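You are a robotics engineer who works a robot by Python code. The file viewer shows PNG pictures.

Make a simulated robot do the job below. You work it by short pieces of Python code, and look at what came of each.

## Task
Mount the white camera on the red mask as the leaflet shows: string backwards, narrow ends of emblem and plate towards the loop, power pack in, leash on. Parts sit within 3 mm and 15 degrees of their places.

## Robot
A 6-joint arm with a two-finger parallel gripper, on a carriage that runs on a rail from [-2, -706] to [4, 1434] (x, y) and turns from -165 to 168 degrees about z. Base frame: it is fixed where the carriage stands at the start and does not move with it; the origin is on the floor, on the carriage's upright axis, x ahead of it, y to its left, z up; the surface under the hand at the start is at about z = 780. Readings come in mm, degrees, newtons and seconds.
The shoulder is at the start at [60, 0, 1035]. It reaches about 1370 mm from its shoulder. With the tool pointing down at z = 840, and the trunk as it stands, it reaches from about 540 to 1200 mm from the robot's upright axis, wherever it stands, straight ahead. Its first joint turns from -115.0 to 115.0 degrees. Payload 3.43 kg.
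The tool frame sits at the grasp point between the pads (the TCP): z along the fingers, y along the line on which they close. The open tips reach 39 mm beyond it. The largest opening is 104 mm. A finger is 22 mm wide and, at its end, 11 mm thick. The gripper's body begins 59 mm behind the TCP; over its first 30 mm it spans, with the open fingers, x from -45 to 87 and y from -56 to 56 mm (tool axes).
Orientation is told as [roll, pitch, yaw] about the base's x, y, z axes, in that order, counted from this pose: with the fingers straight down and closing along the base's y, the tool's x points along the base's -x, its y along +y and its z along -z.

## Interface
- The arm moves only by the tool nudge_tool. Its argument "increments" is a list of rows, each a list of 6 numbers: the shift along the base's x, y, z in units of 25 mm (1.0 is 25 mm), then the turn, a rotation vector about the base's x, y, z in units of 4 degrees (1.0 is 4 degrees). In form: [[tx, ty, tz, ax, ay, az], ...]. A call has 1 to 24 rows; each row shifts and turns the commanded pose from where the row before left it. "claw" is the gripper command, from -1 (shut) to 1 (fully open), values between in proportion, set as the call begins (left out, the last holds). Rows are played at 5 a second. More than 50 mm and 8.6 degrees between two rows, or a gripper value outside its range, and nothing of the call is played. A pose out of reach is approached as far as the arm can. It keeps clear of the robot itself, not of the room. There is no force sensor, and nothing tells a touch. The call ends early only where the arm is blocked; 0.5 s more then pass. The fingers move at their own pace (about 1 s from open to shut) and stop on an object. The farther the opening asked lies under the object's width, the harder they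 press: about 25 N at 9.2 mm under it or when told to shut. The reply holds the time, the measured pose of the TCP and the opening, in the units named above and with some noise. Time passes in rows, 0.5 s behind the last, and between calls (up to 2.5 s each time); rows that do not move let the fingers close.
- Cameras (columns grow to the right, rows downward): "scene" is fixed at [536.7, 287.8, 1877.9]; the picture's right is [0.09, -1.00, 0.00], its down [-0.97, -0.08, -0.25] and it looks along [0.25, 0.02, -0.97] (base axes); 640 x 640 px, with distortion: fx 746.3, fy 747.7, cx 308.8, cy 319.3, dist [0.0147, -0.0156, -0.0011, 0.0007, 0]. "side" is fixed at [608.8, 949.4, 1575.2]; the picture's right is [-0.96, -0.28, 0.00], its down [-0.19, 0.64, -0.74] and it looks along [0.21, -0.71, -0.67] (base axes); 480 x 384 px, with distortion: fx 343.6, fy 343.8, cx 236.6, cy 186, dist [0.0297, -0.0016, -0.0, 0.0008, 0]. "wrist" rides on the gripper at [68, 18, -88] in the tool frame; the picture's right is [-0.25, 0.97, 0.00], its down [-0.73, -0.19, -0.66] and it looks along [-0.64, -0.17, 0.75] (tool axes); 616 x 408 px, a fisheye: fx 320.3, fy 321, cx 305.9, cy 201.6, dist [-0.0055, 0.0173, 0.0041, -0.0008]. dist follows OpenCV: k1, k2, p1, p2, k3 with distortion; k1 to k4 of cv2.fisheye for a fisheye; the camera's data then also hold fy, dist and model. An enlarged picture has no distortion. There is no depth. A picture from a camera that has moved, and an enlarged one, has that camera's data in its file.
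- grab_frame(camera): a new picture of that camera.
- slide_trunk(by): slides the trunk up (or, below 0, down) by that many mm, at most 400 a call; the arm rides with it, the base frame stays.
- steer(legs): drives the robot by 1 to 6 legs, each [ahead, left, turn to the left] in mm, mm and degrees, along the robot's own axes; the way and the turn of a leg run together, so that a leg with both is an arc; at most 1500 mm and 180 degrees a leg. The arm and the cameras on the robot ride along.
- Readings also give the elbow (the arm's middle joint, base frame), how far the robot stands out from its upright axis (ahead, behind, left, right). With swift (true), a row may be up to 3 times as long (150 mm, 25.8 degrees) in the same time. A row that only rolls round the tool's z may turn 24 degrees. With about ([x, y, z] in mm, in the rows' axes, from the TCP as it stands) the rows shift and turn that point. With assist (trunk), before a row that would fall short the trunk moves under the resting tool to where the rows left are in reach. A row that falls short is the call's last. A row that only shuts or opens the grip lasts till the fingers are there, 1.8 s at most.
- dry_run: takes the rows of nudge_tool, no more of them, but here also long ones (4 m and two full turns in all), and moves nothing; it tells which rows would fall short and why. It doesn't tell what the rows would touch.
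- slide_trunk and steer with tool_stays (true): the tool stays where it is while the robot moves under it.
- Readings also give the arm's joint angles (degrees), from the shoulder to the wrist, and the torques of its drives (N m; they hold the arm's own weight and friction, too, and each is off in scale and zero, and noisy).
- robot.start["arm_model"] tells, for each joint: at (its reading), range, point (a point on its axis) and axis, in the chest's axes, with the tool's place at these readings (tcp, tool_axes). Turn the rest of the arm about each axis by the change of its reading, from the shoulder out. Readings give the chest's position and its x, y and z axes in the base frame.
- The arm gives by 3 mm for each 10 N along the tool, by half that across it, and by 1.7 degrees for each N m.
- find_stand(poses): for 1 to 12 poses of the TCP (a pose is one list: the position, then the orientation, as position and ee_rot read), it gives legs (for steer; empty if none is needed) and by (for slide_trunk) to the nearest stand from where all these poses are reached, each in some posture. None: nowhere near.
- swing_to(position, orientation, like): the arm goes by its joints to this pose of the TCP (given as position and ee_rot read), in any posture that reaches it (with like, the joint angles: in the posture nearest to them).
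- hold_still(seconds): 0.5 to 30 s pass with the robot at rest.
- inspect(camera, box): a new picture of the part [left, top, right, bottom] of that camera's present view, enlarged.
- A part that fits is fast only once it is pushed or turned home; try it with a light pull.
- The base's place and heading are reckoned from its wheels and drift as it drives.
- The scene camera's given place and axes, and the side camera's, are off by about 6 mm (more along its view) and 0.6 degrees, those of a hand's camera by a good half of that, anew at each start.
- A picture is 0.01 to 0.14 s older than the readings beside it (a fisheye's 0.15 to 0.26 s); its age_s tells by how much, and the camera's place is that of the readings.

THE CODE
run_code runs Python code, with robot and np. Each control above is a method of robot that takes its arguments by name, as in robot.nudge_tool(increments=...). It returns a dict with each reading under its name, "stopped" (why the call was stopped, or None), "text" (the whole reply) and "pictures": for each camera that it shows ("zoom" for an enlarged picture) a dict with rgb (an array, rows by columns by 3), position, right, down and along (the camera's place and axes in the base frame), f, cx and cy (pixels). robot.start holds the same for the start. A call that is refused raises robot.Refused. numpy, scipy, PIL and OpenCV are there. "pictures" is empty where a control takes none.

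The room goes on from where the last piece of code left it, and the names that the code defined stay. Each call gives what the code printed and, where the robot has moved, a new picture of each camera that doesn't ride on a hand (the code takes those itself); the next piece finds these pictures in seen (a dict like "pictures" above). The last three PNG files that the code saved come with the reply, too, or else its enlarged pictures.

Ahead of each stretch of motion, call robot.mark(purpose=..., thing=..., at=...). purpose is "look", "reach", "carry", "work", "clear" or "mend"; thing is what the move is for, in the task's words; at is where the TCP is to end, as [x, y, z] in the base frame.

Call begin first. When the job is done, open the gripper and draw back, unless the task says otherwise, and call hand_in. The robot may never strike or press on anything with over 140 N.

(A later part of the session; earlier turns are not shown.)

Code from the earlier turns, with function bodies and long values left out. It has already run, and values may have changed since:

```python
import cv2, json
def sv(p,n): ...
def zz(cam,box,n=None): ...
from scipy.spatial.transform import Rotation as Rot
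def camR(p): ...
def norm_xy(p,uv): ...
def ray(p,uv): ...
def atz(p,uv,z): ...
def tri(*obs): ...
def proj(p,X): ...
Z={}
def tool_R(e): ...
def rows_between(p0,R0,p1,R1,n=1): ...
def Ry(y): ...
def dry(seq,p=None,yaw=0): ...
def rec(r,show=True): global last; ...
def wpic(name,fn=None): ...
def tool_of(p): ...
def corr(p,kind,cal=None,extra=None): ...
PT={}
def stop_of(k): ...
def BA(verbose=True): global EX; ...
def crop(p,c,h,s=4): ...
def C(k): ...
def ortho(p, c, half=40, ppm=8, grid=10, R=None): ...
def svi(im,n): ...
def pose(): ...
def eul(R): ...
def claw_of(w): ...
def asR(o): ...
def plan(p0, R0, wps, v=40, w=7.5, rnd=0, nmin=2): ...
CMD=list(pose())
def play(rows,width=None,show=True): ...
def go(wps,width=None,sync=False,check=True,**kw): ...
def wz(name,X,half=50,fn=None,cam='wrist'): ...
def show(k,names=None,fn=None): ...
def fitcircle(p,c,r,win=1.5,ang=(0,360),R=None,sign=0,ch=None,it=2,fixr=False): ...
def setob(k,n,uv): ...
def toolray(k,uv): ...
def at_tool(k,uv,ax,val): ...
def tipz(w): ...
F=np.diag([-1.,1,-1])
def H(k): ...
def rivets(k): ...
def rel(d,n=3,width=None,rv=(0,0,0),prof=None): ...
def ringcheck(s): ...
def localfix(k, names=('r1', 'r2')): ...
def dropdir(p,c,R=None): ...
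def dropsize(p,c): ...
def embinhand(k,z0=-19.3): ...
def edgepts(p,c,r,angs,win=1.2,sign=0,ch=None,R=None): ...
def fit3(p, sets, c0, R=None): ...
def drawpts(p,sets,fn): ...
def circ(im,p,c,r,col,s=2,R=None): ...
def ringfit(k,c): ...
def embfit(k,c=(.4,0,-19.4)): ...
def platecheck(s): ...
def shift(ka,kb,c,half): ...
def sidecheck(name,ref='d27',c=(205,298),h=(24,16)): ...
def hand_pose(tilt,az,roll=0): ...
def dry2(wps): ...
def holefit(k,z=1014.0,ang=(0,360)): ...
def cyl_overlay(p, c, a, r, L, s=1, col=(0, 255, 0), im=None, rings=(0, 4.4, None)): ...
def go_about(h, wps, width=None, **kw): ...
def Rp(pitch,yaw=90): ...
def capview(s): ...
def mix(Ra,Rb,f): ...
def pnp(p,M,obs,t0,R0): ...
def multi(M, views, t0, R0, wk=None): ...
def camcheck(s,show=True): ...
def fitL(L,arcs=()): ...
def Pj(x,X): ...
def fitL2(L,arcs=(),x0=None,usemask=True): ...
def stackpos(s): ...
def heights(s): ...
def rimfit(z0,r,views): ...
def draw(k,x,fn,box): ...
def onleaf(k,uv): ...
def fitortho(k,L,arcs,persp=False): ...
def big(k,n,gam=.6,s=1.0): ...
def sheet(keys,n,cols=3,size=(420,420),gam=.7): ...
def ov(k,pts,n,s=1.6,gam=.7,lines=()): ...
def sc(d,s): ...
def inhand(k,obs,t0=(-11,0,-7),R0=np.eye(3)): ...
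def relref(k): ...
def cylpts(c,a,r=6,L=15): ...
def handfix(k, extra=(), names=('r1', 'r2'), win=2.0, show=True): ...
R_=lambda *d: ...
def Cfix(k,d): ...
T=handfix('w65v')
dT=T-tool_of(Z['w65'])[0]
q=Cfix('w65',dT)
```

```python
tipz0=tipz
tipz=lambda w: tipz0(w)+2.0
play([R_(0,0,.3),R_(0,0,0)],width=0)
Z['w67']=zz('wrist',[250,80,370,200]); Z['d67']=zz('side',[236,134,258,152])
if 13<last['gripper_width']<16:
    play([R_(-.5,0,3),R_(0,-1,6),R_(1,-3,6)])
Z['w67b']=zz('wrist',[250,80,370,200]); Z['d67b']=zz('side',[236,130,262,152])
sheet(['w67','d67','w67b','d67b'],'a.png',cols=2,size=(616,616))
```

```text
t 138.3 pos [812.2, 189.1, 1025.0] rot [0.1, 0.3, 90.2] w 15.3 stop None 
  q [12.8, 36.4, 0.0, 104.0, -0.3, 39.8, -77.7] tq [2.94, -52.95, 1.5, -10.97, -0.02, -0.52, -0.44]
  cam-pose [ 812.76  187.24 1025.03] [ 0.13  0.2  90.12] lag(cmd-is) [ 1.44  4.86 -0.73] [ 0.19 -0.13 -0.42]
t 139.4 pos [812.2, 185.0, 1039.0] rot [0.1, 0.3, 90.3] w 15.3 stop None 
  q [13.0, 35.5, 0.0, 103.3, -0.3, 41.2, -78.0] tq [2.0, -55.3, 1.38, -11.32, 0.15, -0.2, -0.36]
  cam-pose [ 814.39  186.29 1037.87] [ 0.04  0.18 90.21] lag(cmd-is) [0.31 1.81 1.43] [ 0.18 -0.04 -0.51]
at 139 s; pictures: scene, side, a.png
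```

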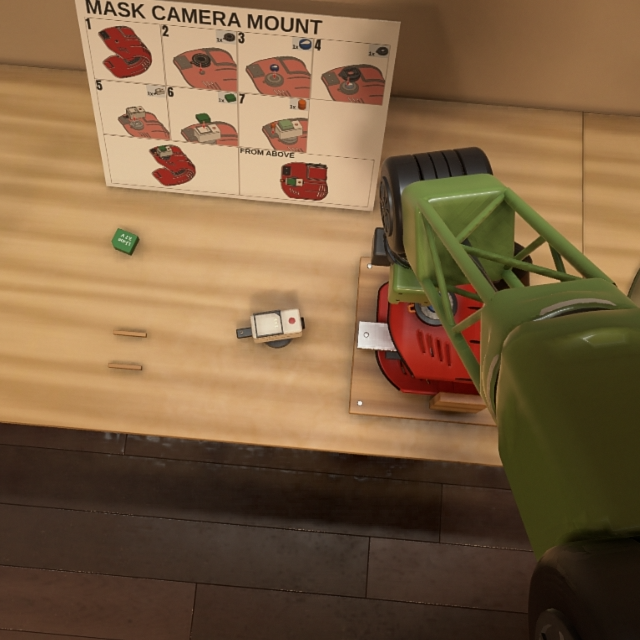

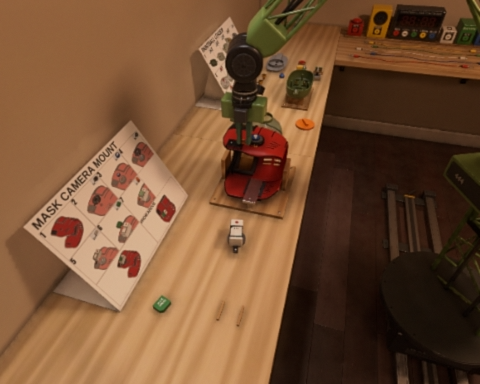

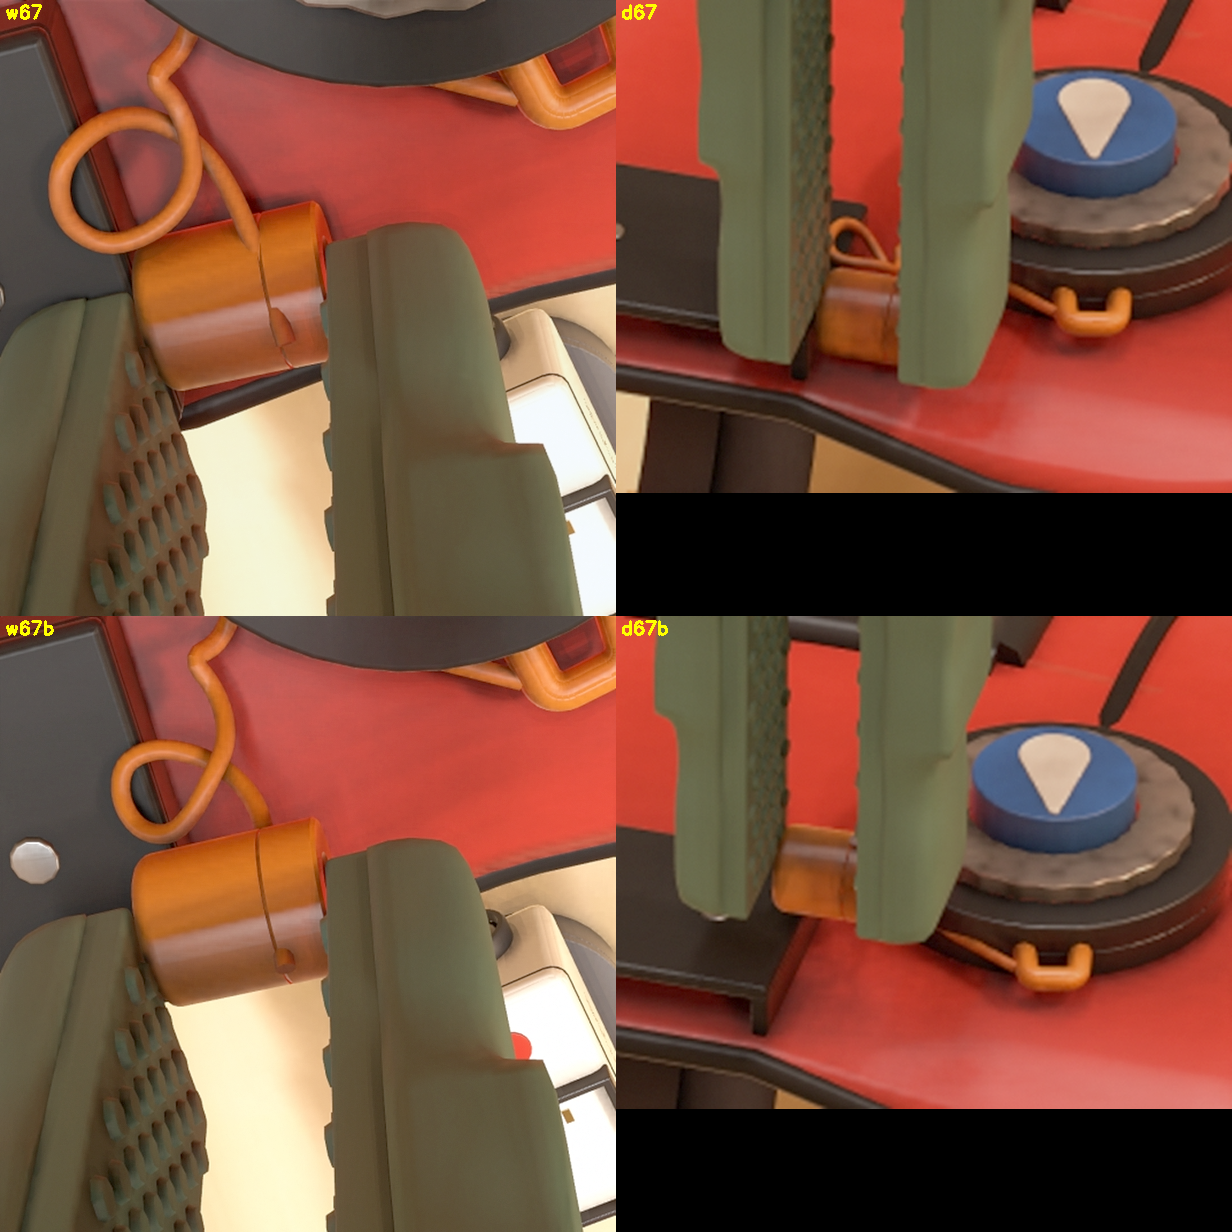

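```python
robot.mark(purpose='mend',thing='leash cap',at=[845,120,1025.5])
go([([836,160,1042],Ry(55)),([846.5,123,1037],Ry(2)),([846.5,122,1026.3],Ry(0))],v=12,w=8,rnd=.5)
Z['w68']=zz('wrist',[250,80,370,200]); Z['d68']=zz('side',[228,122,256,146])
sheet(['w68','d68'],'a.png',cols=2,size=(616,616))
```

```text
14 rows
t 142.5 pos [845.8, 119.3, 1024.0] rot [0.2, 0.4, 0.3] w 14.9 stop None 
  q [18.3, 37.6, 0.0, 100.9, 0.5, 41.8, 6.0] tq [1.01, -55.78, 0.57, -10.9, 0.16, 0.0, -0.5]
  cam-pose [ 845.08  118.67 1024.49] [0.21 0.21 0.3 ] lag(cmd-is) [1.42 3.33 1.81] [-0.21 -0.21 -0.3 ]
at 142 s; pictures: scene, side, a.png
```

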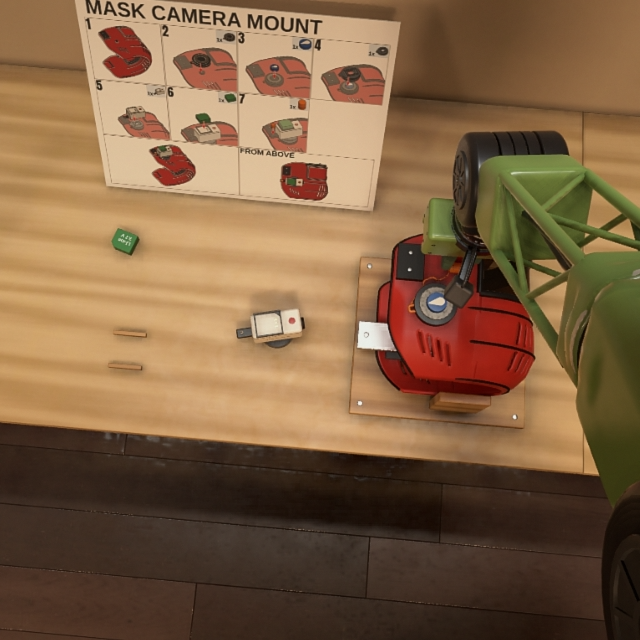

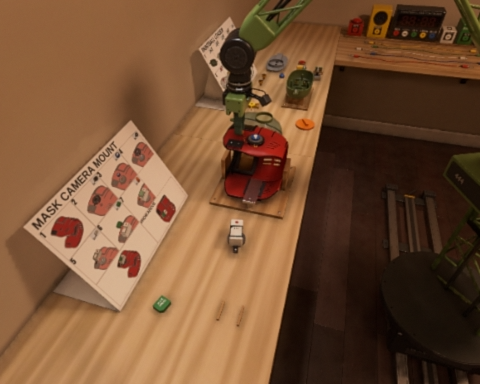

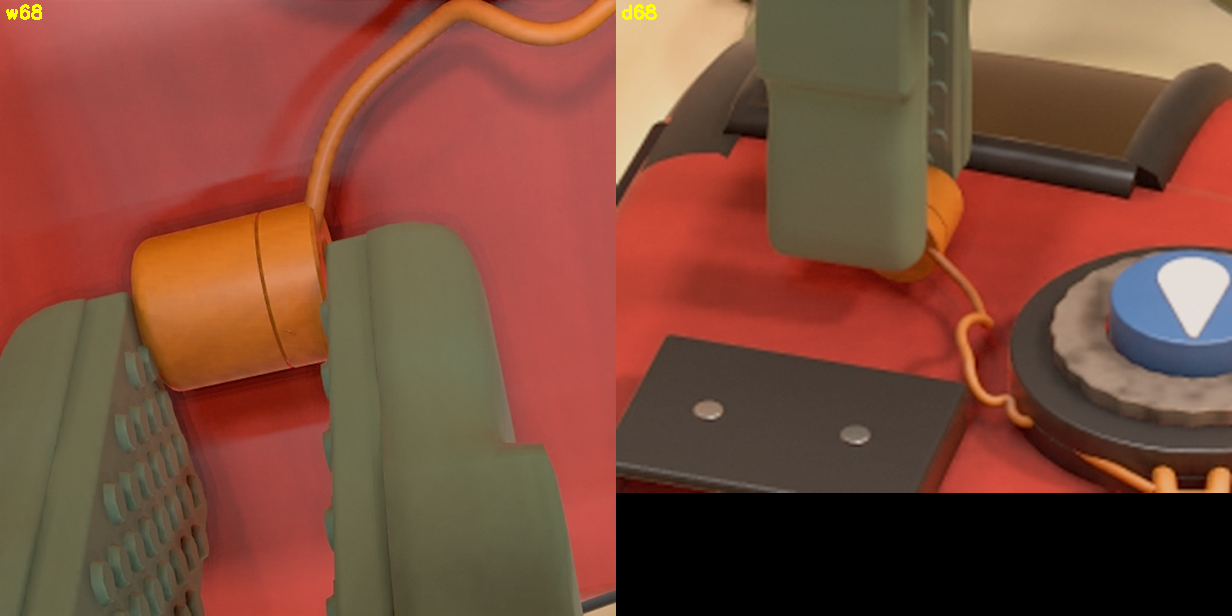

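```python
robot.mark(purpose='mend',thing='leash cap',at=[839.5,110,1033])
play([R_(0,0,0)],width=24)
go([([846.5,122,1036],Ry(0)),([841,112.5,1037],Ry(89.7))],v=10,w=8,rnd=.3)
Z['w69']=zz('wrist',[250,80,370,200]); Z['d69']=zz('side',[228,122,256,146]); Z['s69']=zz('scene',[415,240,475,300]); wpic('w69f')
sheet(['w69','d69','s69','w69f'],'a.png',cols=2,size=(616,616))
```

```text
t 143.0 pos [845.9, 119.3, 1023.9] rot [0.3, 0.3, 0.4] w 24.2 stop None 
  q [18.3, 37.6, 0.0, 100.9, 0.5, 41.7, 6.0] tq [1.8, -56.9, 0.56, -10.82, 0.16, -0.15, -0.4]
  cam-pose [ 845.19  118.7  1024.39] [0.21 0.2  0.32] lag(cmd-is) [1.31 3.3  1.91] [-0.21 -0.2  -0.32]
14 rows
t 146.2 pos [838.6, 109.5, 1036.6] rot [0.3, 0.1, 89.9] w 24.2 stop None 
  q [18.8, 36.5, 0.0, 101.4, -0.1, 42.4, -83.7] tq [1.52, -54.31, -0.15, -11.15, 0.19, -0.18, -0.32]
  cam-pose [ 839.66  110.39 1035.64] [ 0.35  0.12 89.91] lag(cmd-is) [1.34 2.11 1.36] [ 0.12 -0.36 -0.21]
at 146 s; pictures: scene, side, a.png
```

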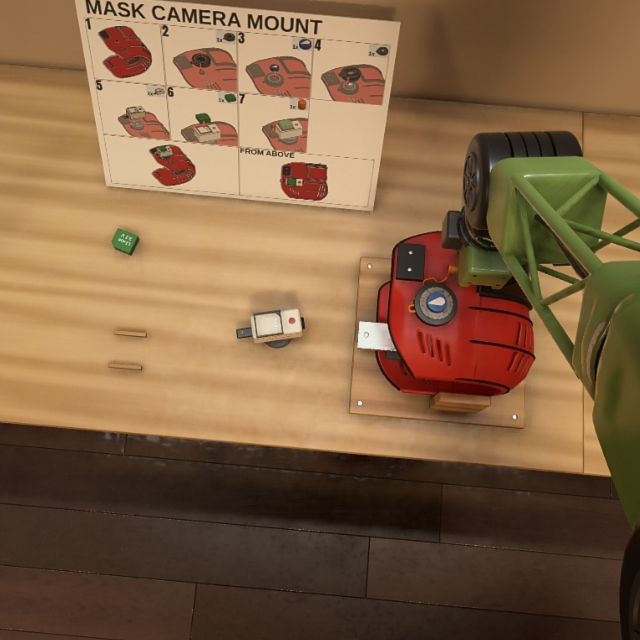

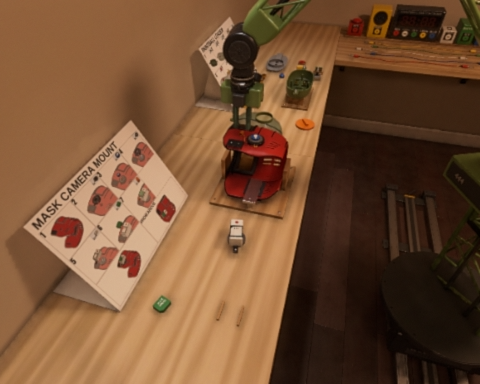

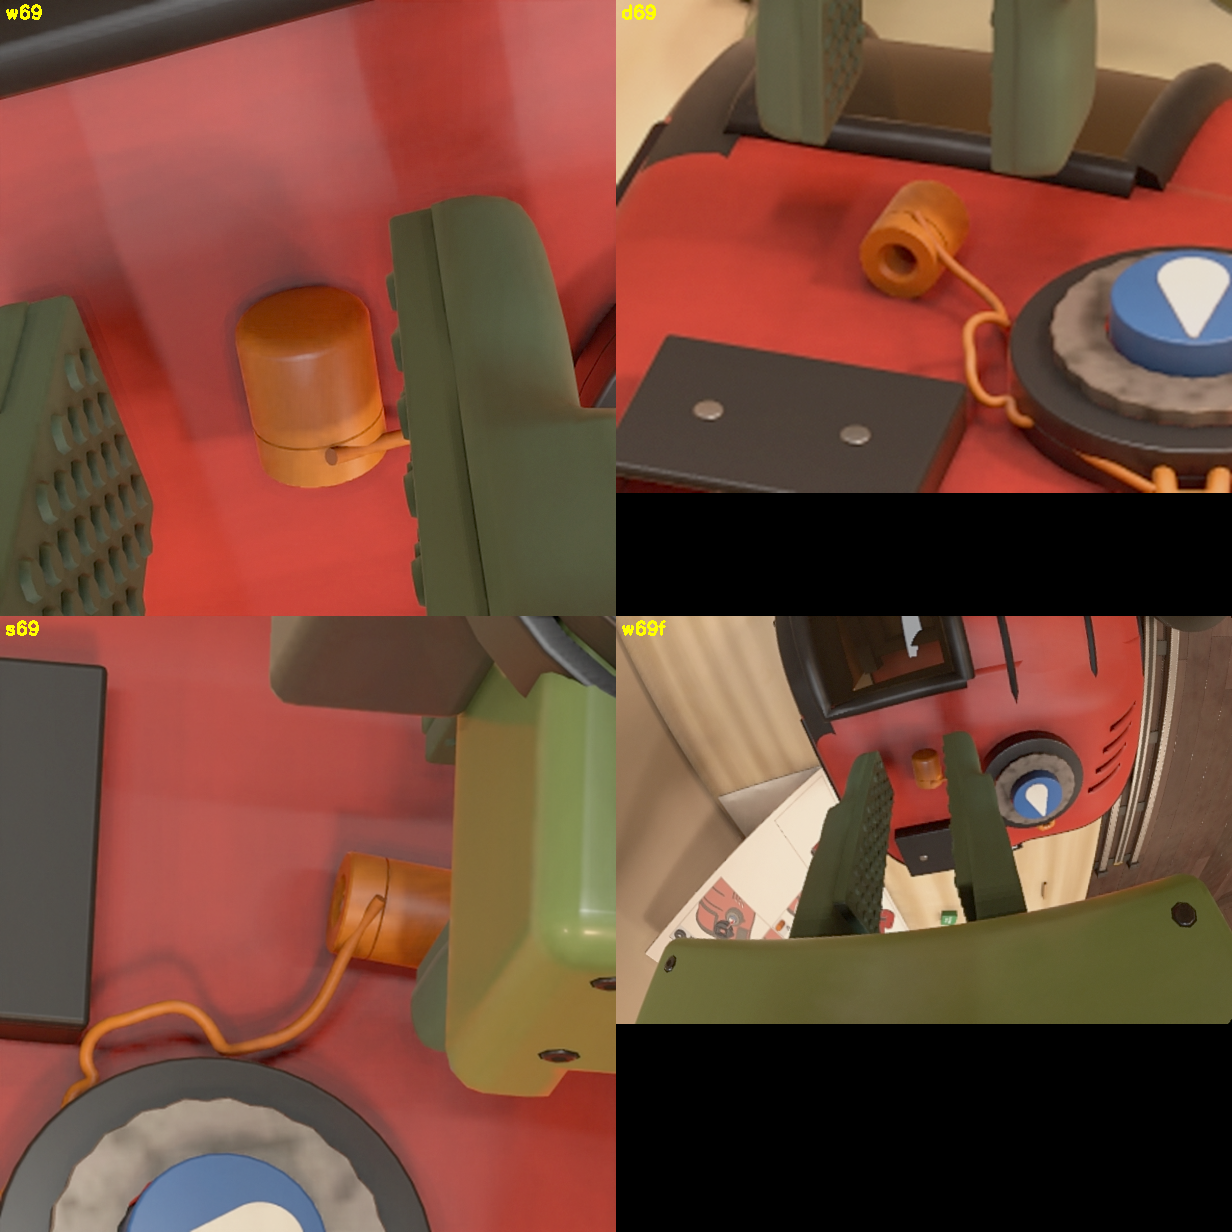

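```python
ks,kd=640/616,480/616
hole,e=tri((C('s69'),np.array([342,889-616])*ks),(C('d69'),np.array([899-616,259])*kd)); print('hole',hole,e)
foot,e=tri((C('s69'),np.array([379,902-616])*ks),(C('d69'),np.array([918-616,217])*kd)); print('foot',foot,e)
Z['w69r']=zz('wrist',[360,110,480,230]); p=C('w69r'); c,rr,er=fitcircle(p,PT['embtop'],11.85,win=2,it=3); print(c,rr,er)
Z['w69v']=zz('wrist',[280,210,340,270]); p=C('w69v'); c1,rr,er=fitcircle(p,PT['r1'],2,win=1.8,it=3,sign=-1); print(c1,rr,er)
T=handfix(None,[('w69r',PT['embtop'],proj(C('w69r'),c)[0]),('w69v',PT['r1'],proj(C('w69v'),c1)[0])],names=()); dT=T-tool_of(Z['w69'])[0]
def drawl(q,lines,s=1,gam=.7):
    im=cv2.resize((255*(q['rgb']/255.)**gam).astype(np.uint8),None,fx=s,fy=s,interpolation=cv2.INTER_CUBIC)
    for L in lines: cv2.polylines(im,[np.round(((proj(q,L)+.5)*s-.5)*16).astype(np.int32)],False,(0,255,0),1,cv2.LINE_AA,4)
    return im
ax=np.array([np.cos(np.radians(82)),np.sin(np.radians(82)),0]); L=cylpts(hole-7.5*ax,ax,6.1)
ims=[drawl(Cfix('w69',dT),L,640/616),drawl(C('s69'),L),drawl(C('d69'),L,4/3)]
svi(np.hstack([np.pad(i,((0,640-i.shape[0]),(0,0),(0,0))) for i in ims]),'a.png')
```

```text
hole [838.66 128.75 998.76] [0.8, 0.8]
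foot [ 836.19  125.2  1004.04] [0.2, 0.2]
[ 790.65  141.33 1009.65] 11.765692653432287 0.04522368601143256
[ 853.32  174.39 1001.09] 2.0667515472921165 0.03966082095957768
  fix [-0.33  0.55  0.93  0.07 -0.09  0.12] res 1.3 TCP [ 839.33  110.93 1036.57] lag [1.67 1.57 0.43]
at 146 s; pictures: a.png
```

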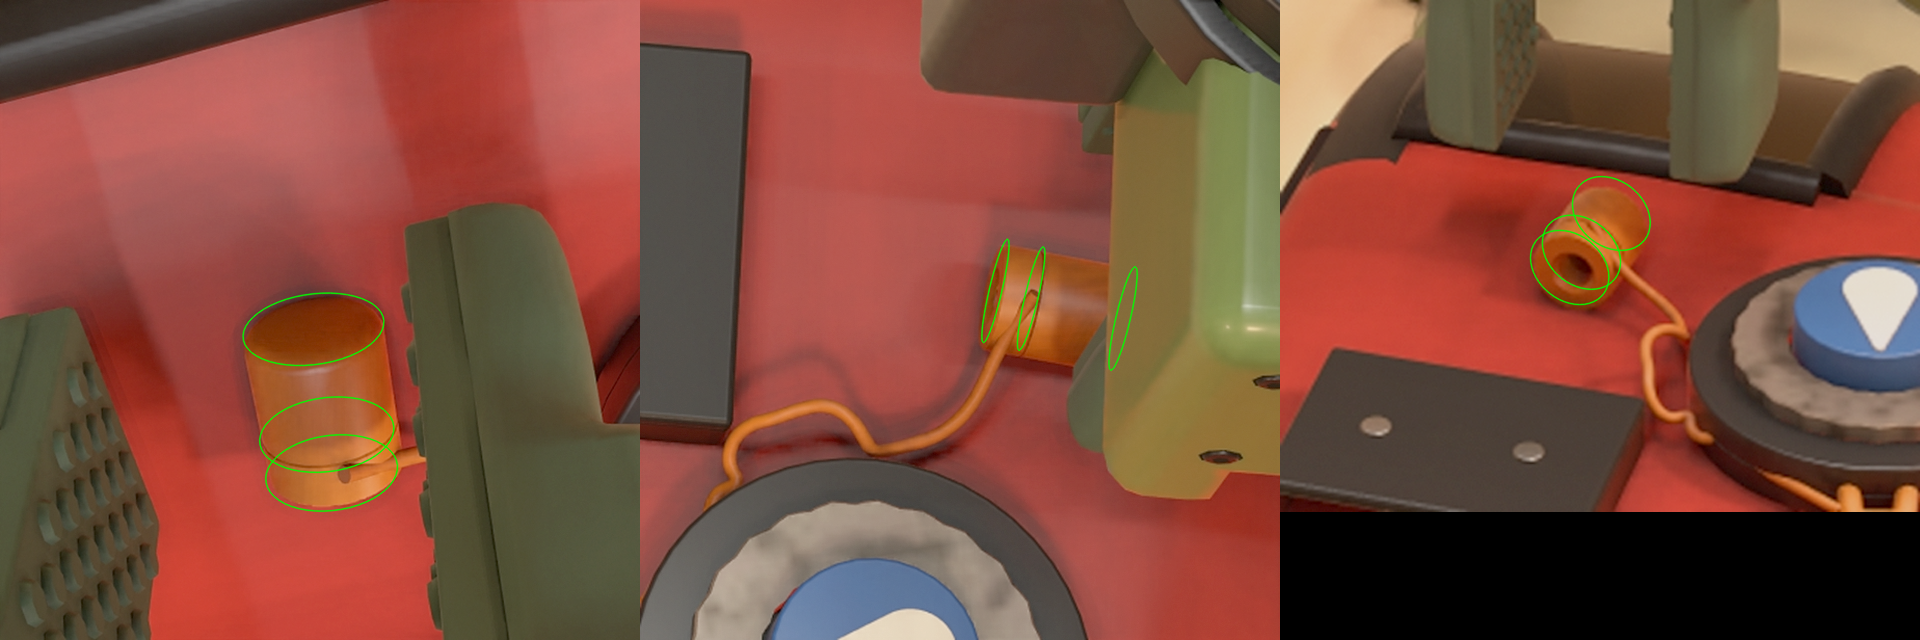

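```python
robot.mark(purpose='mend',thing='leash cap',at=[836.5,112.1,1017.8])
go([(CMD[0]+[-2.8,1.2,-9],Ry(85)),(CMD[0]+[-2.8,1.2,-18.6],Ry(85))],width=19,v=7,rnd=.3)
Z['w70a']=zz('wrist',[250,80,370,200])
if last['joint torques'][1]<-52: play([R_(0,0,0)],width=0)
Z['w70']=zz('wrist',[250,80,370,200]); Z['d70']=zz('side',[228,122,256,146]); Z['s70']=zz('scene',[425,250,475,300])
sheet(['w70a','w70','d70','s70'],'a.png',cols=2,size=(616,616))
```

```text
5 rows
t 147.5 pos [835.9, 111.5, 1018.0] rot [0.4, 0.1, 85.3] w 19.0 stop None 
  q [18.7, 37.5, 0.0, 102.5, -0.1, 40.5, -78.9] tq [2.46, -57.52, 0.05, -10.8, 0.01, -0.17, -0.48]
  cam-pose [ 837.56  111.09 1018.06] [ 0.45  0.08 85.28] lag(cmd-is) [0.64 2.61 0.34] [ 0.04 -0.46 -0.28]
t 148.3 pos [835.8, 111.4, 1018.5] rot [0.4, 0.1, 85.3] w 12.0 stop None 
  q [18.7, 37.4, 0.0, 102.5, -0.1, 40.5, -78.9] tq [1.77, -57.03, 0.22, -10.43, 0.06, -0.15, -0.3]
  cam-pose [ 837.49  110.99 1018.47] [ 0.43  0.08 85.29] lag(cmd-is) [ 0.71  2.71 -0.07] [ 0.05 -0.43 -0.29]
at 148 s; pictures: scene, side, a.png
```

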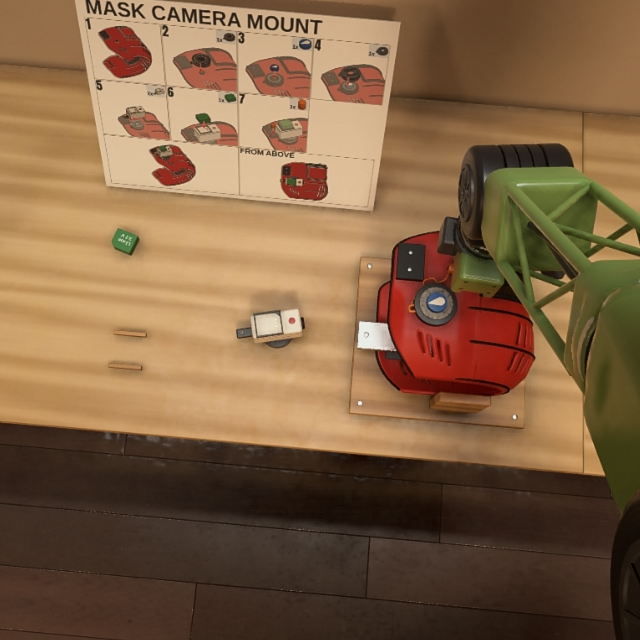

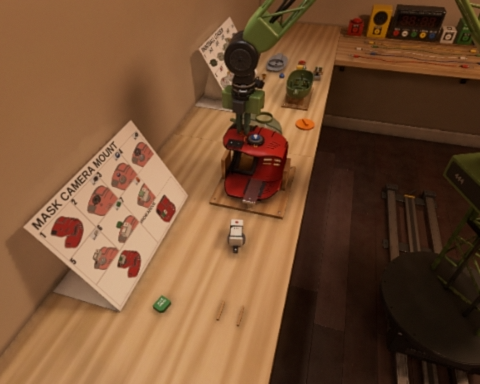

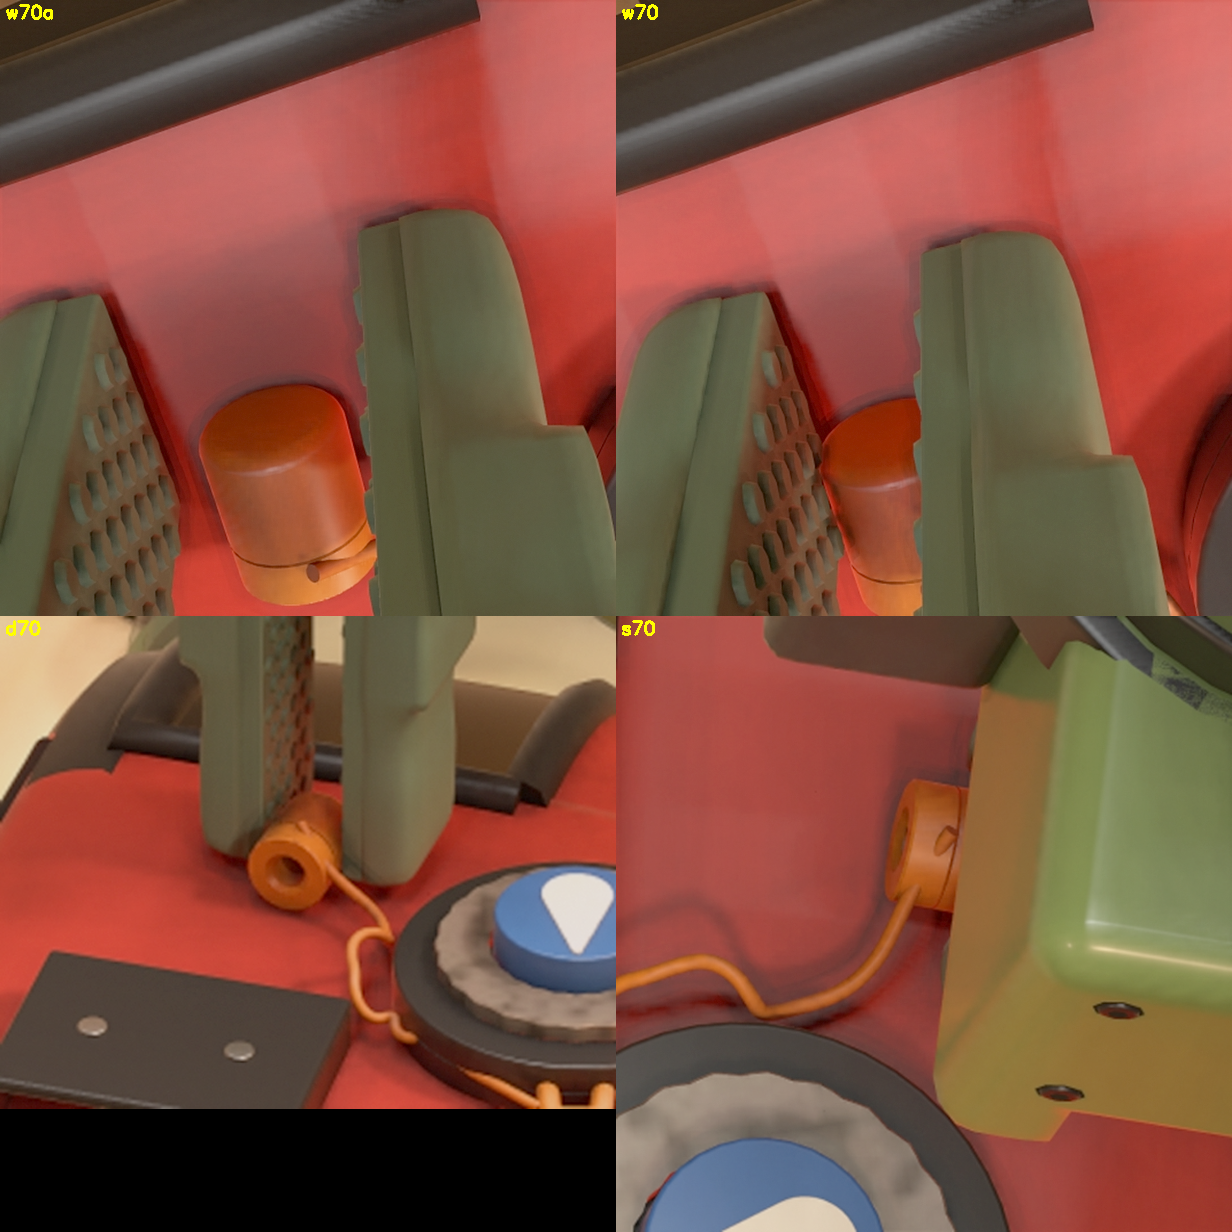

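```python
hh=np.array([16.9,0,-20.2])
Rh=Rot.from_euler('x',-90,degrees=True).as_matrix()@Ry(90)
robot.mark(purpose='mend',thing='leash cap',at=[843,188,1017.3])
p0=CMD[0]+CMD[1]@F@hh; print(p0)
go_about(hh,[(p0+[0,2,12],CMD[1]),([843,155,1018],mix(CMD[1],Rh,.6)),([844,170,1008],Rh)],v=12,w=7.5,rnd=.5)
Z['w71']=zz('wrist',[240,100,380,240]); Z['s71']=zz('scene',[390,240,450,300]); wpic('w71f')
sheet(['w71','s71','w71f'],'a.png',cols=3,size=(616,616))
```

```text
[839.67 130.54 998.2 ]
15 rows
t 151.8 pos [840.1, 188.0, 1024.9] rot [165.3, 89.8, -104.8] w 12.0 stop None 
  q [-0.6, 55.1, 0.0, 93.2, -67.8, 103.3, -29.2] tq [2.23, -67.14, 0.03, -8.39, -0.51, 1.26, -0.41]
  cam-pose [ 841.98  189.7  1023.74] [ 85.36  89.86 175.32] lag(cmd-is) [2.02 0.5  1.16] [-0.01 -0.13  0.04]
at 152 s; pictures: scene, side, a.png
```

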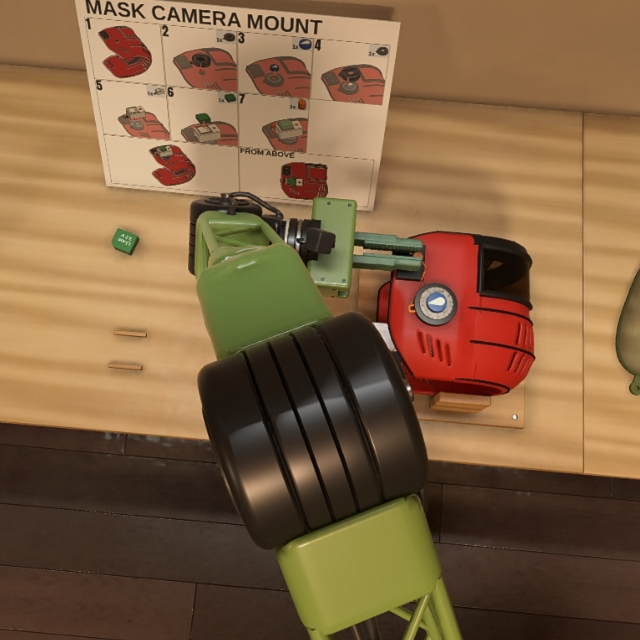

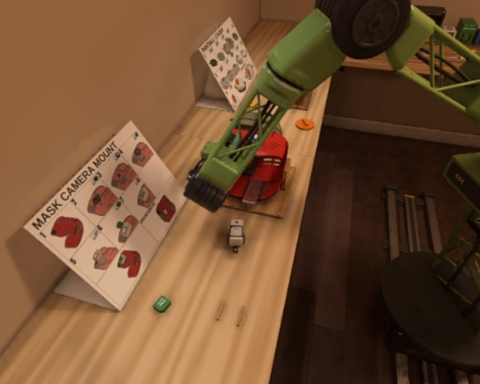

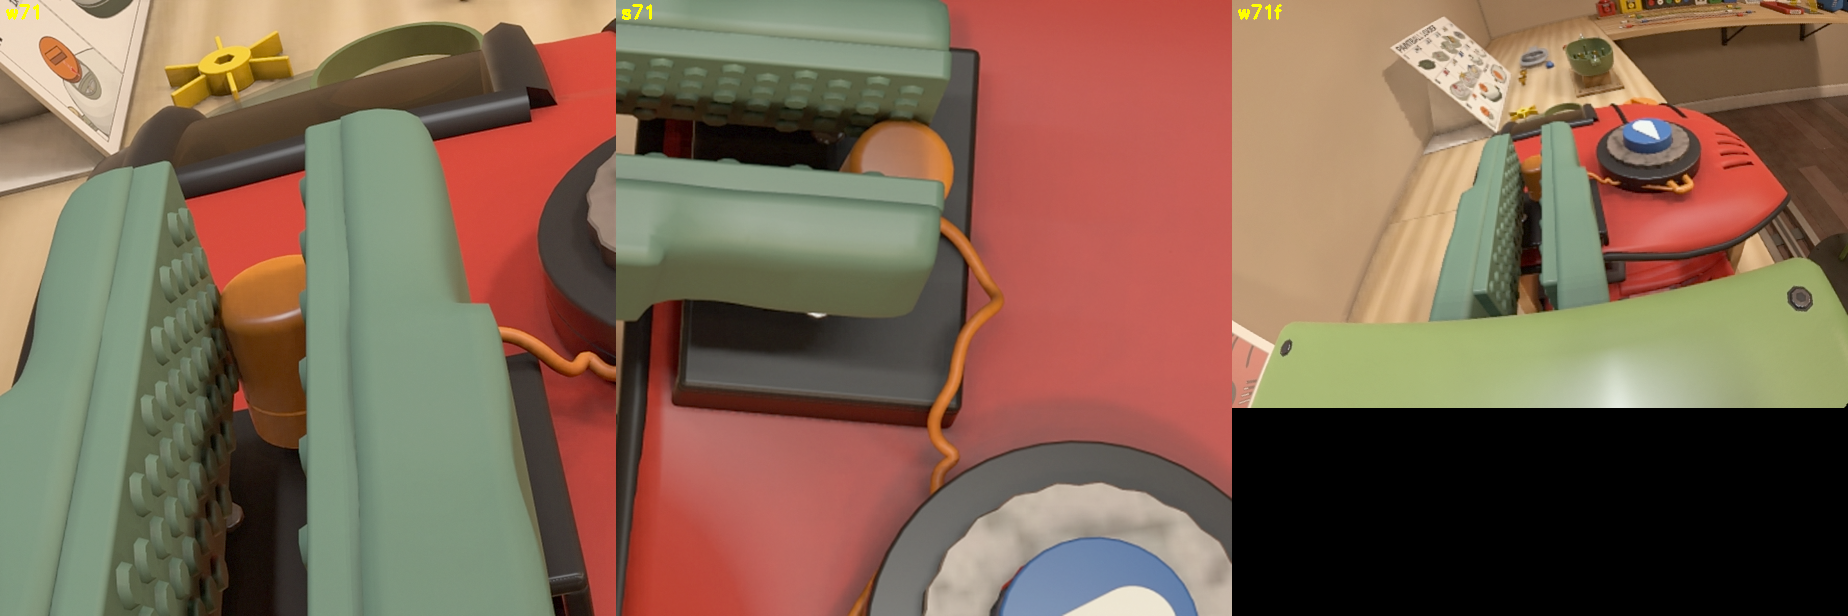

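```python
print('cap top',atz(C('s71'),np.array([900-616,167])*ks,1022.5))
play([R_(0,1,-4),R_(0,.5,-2.5),R_(0,0,-1.3)])
Z['w72']=zz('wrist',[240,100,380,240]); Z['s72']=zz('scene',[390,240,450,300])
sheet(['w72','s72'],'a.png',cols=2,size=(616,616))
```

```text
cap top [ 841.17  170.23 1022.5 ]
t 152.5 pos [842.9, 188.1, 1018.4] rot [-179.8, 89.7, -89.8] w 12.0 stop None 
  q [-0.6, 55.7, 0.0, 93.1, -67.8, 103.3, -28.7] tq [1.63, -60.75, 1.37, -5.66, 0.39, -0.42, -0.5]
  cam-pose [ 843.3   190.68 1016.88] [-171.43   89.75  -81.52] lag(cmd-is) [0.7  1.02 0.22] [0.24 0.04 0.09]
at 153 s; pictures: scene, side, a.png
```

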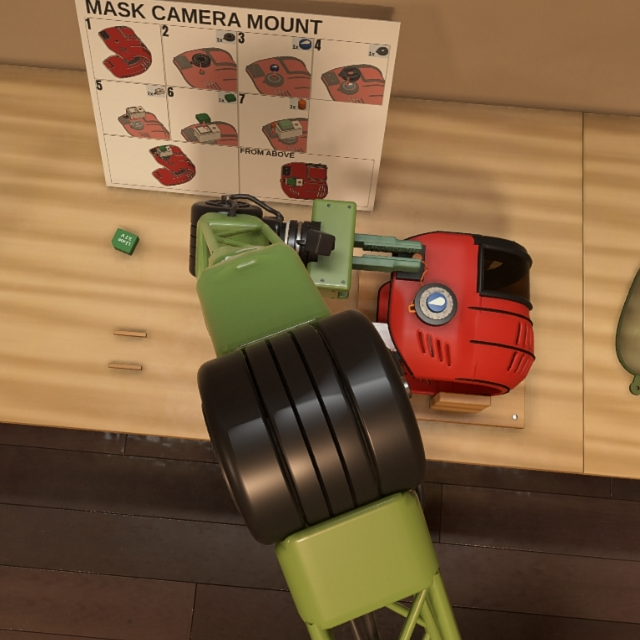

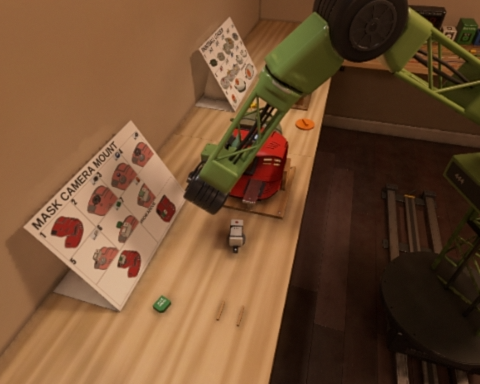

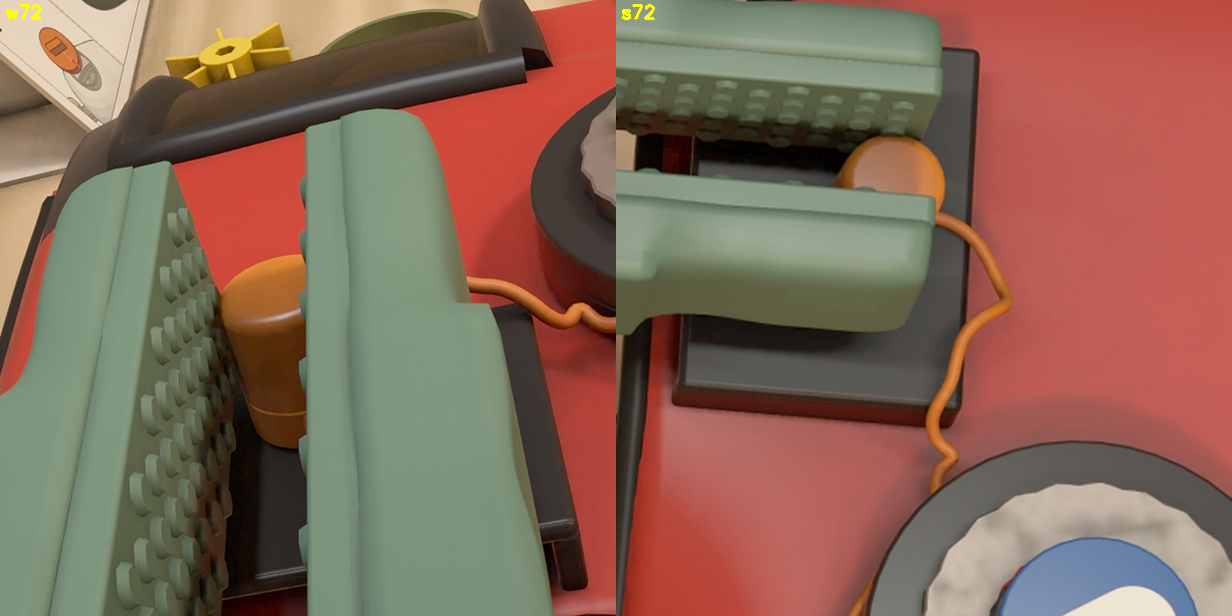

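```python
play([R_(0,0,.9)])
robot.mark(purpose='clear',thing='leash cap',at=[843,204,1031])
play([R_(0,0,0),R_(0,0,0),R_(0,4,2),R_(0,7,6),R_(0,3,7)],width=24)
Z['s73']=zz('scene',[390,240,450,300],'b.png')
robot.mark(purpose='mend',thing='ring',at=[790.3,142.2,1045])
ht=np.array([0,0,-30.]); Rv=Ry(85)
go_about(ht,[([825,172,1046],mix(CMD[1],Rv,.4)),([792,144,1035],mix(CMD[1],Rv,.97)),([792,144,1015],Rv)],width=60,v=14,w=7.5,rnd=.5)
Z['w73']=zz('wrist',[220,20,400,200]); Z['d73']=zz('side',[232,126,272,158]); wpic('w73f')
sheet(['w73','d73','w73f'],'a.png',cols=3,size=(616,616))
```

```text
t 152.8 pos [842.9, 188.1, 1018.4] rot [177.0, 89.6, -93.0] w 12.0 stop None 
  q [-0.6, 55.7, 0.0, 93.1, -67.8, 103.4, -28.7] tq [1.79, -64.7, 0.73, -7.62, -0.01, 0.25, -0.39]
  cam-pose [ 843.28  190.65 1016.82] [-179.12   89.72  -89.21] lag(cmd-is) [0.72 1.05 1.18] [0.28 0.   0.08]
t 154.4 pos [842.5, 203.3, 1033.3] rot [-175.0, 89.7, -84.9] w 24.0 stop None 
  q [-1.5, 54.9, 0.0, 92.1, -67.3, 104.3, -30.1] tq [2.27, -68.41, 1.21, -7.58, -0.59, 1.15, -0.42]
  cam-pose [ 842.08  205.35 1032.06] [-126.31   89.86  -36.47] lag(cmd-is) [1.92 0.35 0.94] [0.08 0.11 0.17]
15 rows
t 157.9 pos [792.4, 142.4, 1047.0] rot [0.4, 0.0, 85.2] w 60.1 stop None 
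  q [16.1, 33.4, 0.0, 107.0, 0.1, 39.9, -76.4] tq [2.58, -51.05, -0.18, -10.77, 0.05, -0.25, -0.32]
  cam-pose [ 792.1   142.1  1046.14] [ 0.22 -0.09 85.22] lag(cmd-is) [-0.1   1.9  -1.14] [-0.11 -0.21 -0.22]
at 158 s; pictures: scene, side, b.png, a.png
```

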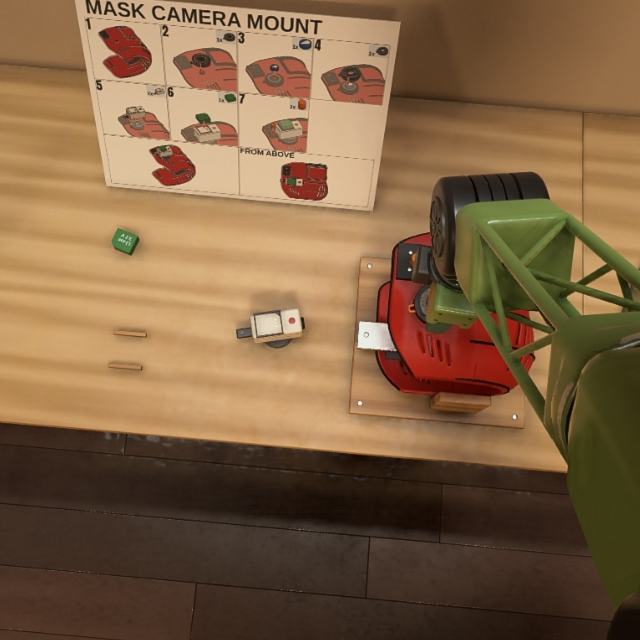

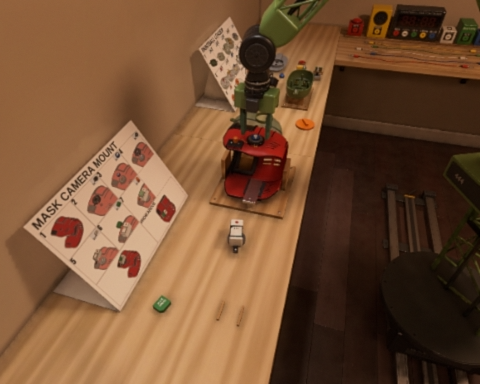

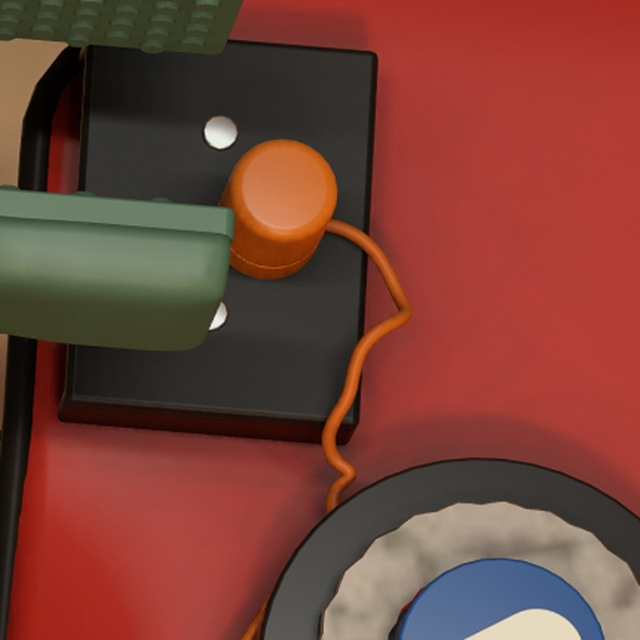

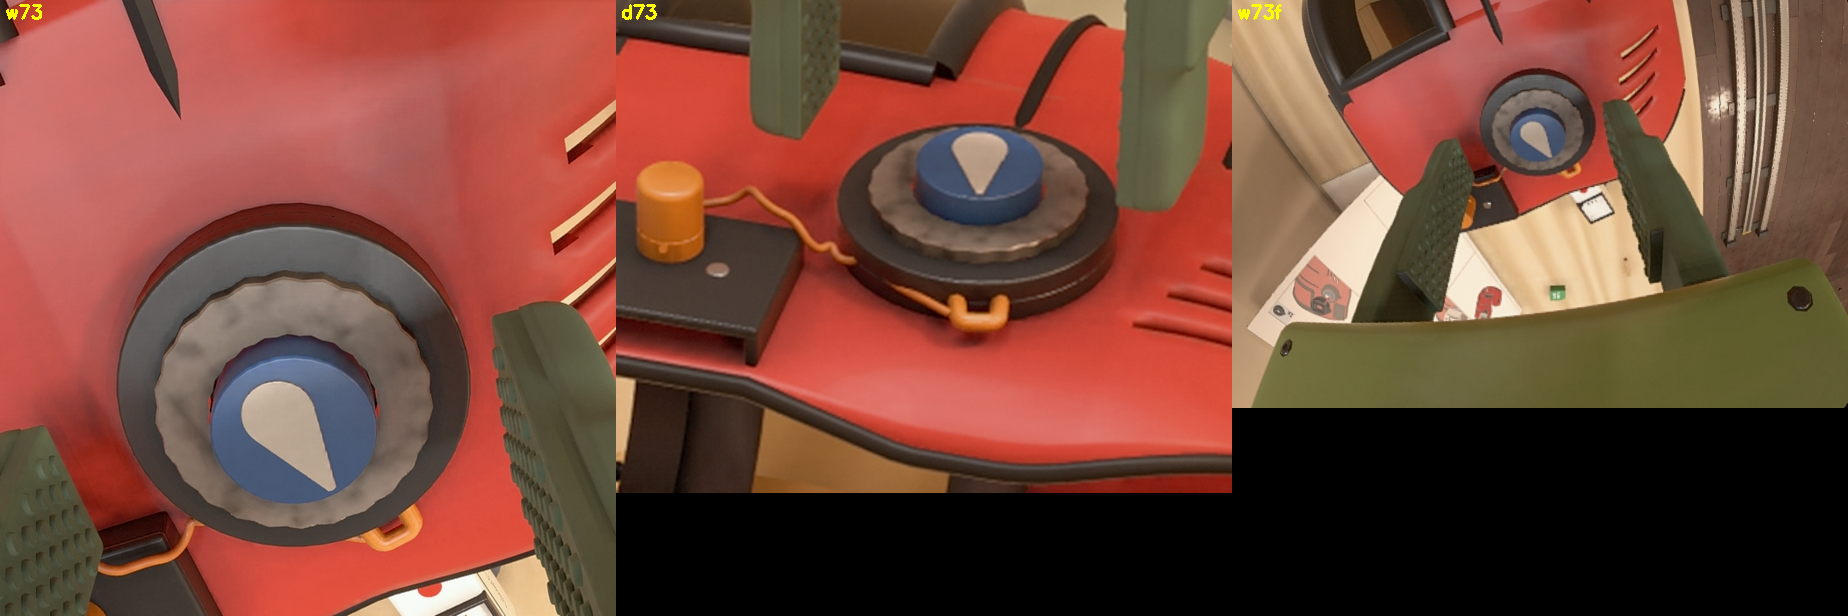

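```python
def ringinhand(k,z0,xy=(0,0),win=2.0,ang=(100,260)):
    p=H(k); c,r,e=fitcircle(p,[xy[0],xy[1],z0+8.65],11.87,win=win,it=3); c2,r2,e2=fitcircle(p,[c[0],c[1],z0],26,win=1.2,it=3,ang=(-75,75))
    print(' emblem',c.round(2),round(r,2),round(e,2),' ring far edge',c2.round(2),round(r2,2),round(e2,2)); return c
t,R=pose(); g=(R@F).T@(np.array([790.25,142.3,1001])-t); print(g)
c=ringinhand('w73',g[2],g[:2])
Z['w73v']=zz('wrist',[230,180,290,240]); p=C('w73v'); c1,rr,er=fitcircle(p,PT['r2'],2,win=1.8,it=3,sign=-1); print(c1,rr,er)
p=C('w73'); c,rr,er=fitcircle(p,PT['embtop'],11.87,win=2,it=3); print(c,rr,er)
T=handfix(None,[('w73',PT['embtop'],proj(C('w73'),c)[0]),('w73v',PT['r2'],proj(C('w73v'),c1)[0])],names=())
```

```text
[ -0.03   1.69 -45.14]
 emblem [  0.69   1.69 -36.49] 13.14 0.38  ring far edge [  4.3    2.33 -45.14] 24.49 0.22
[ 830.46  175.71 1001.  ] 1.8632745258174017 0.30227953412942643
[ 790.33  142.97 1009.65] 13.123852205936396 0.3914168242182665
  fix [-0.79 -1.97  2.98  0.07 -0.06  0.1 ] res 1.6 TCP [ 791.31  140.13 1049.12] lag [ 0.69  3.87 -4.12]
at 158 s; pictures: 673_zoom.png
```

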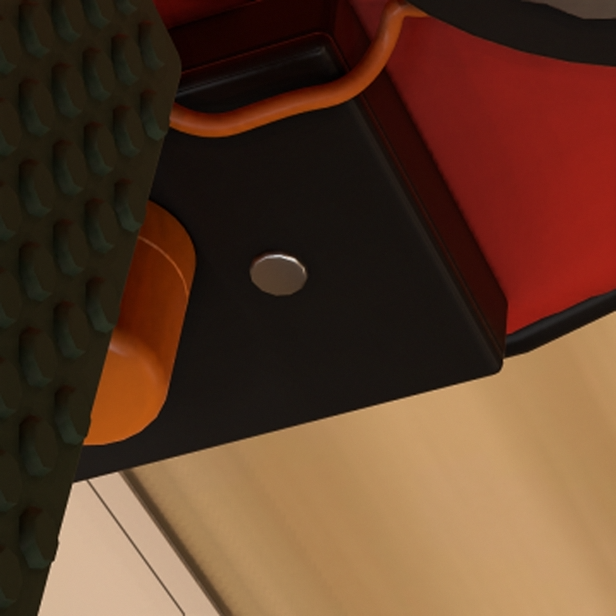

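```python
def drop(p,c=None,half=16,ppm=12):
    c=PT['embtop'] if c is None else np.array(c,float)
    im=ortho(p,c,half,ppm,0).astype(float); g=im[...,0]/(im[...,2]+1); n=im.shape[0]; yy,xx=np.mgrid[:n,:n]
    from scipy import ndimage as ni
    blue=ni.binary_opening(im[...,2]>im[...,0]*1.15,iterations=2); lab,k=ni.label(blue); blue=lab==(1+np.argmax(np.bincount(lab.ravel())[1:]))
    m=ni.binary_fill_holes(ni.binary_closing(blue,iterations=3))&~blue; m=ni.binary_opening(m,iterations=2); lab,k=ni.label(m); m=lab==(1+np.argmax(np.bincount(lab.ravel())[1:]))
    X=half-(yy[m]+.5)/ppm; Y=half-(xx[m]+.5)/ppm; cen=np.array([X.mean(),Y.mean()]); w,v=np.linalg.eigh(np.cov(X,Y)); d=v[:,1]
    if (((np.c_[X,Y]-cen)@d)**3).mean()<0: d=-d
    return c+[cen[0],cen[1],0],np.degrees(np.arctan2(d[1],d[0])),m.sum()/ppm**2
for k in('s61','d60a','d73','w73','s20_mask','d19'): print(k,drop(C(k)))
D0=drop(C('s61'))[0]
T=handfix(None,[('w73',D0,proj(C('w73'),drop(C('w73'))[0])[0]),('w73v',PT['r2'],np.array([278.5,273]))],names=())
```

```text
s61 (array([ 790.38,  141.44, 1009.65]), np.float64(103.65692338522737), np.float64(136.38194444444446))
d60a (array([ 790.62,  140.63, 1009.65]), np.float64(104.31778851433533), np.float64(145.10416666666666))
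d73 (array([ 790.46,  140.78, 1009.65]), np.float64(103.7054261488862), np.float64(147.16666666666666))
w73 (array([ 791.14,  143.92, 1009.65]), np.float64(103.30530379213727), np.float64(140.90972222222223))
s20_mask (array([ 790.08,  141.84, 1009.65]), np.float64(91.2203951978693), np.float64(136.26388888888889))
d19 (array([ 790.27,  141.11, 1009.65]), np.float64(91.90353547662627), np.float64(143.95833333333334))
  fix [-0.74 -2.24 -0.24  0.02 -0.02  0.05] res 0.7 TCP [ 791.37  139.87 1045.9 ] lag [ 0.63  4.13 -0.9 ]
at 158 s; pictures: none, as the robot has not moved
```

```python
Z['w73b']=zz('wrist',[220,20,400,200]); Z['w73v']=zz('wrist',[230,180,290,240])
print(pose()[0],drop(C('w73b')))
T=handfix(None,[('w73b',D0,proj(C('w73b'),drop(C('w73b'))[0])[0]),('w73v',PT['r2'],np.array([278.5,273]))],names=())
q=Cfix('w73b',T-tool_of(Z['w73b'])[0]); th=np.linspace(0,2*np.pi,97); ci=lambda r,z: np.c_[790.3+r*np.cos(th),142.3+r*np.sin(th),z+0*th]
svi(drawl(q,[ci(26,1001),ci(26,992.2),ci(11.87,1009.65)],1.6),'a.png')
```

```text
[ 792.1   142.1  1046.14] (array([ 791.14,  143.92, 1009.65]), np.float64(103.31534571302578), np.float64(140.93055555555554))
  fix [-0.74 -2.24 -0.24  0.02 -0.02  0.05] res 0.7 TCP [ 791.37  139.87 1045.9 ] lag [ 0.63  4.13 -0.9 ]
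at 158 s; pictures: a.png
```

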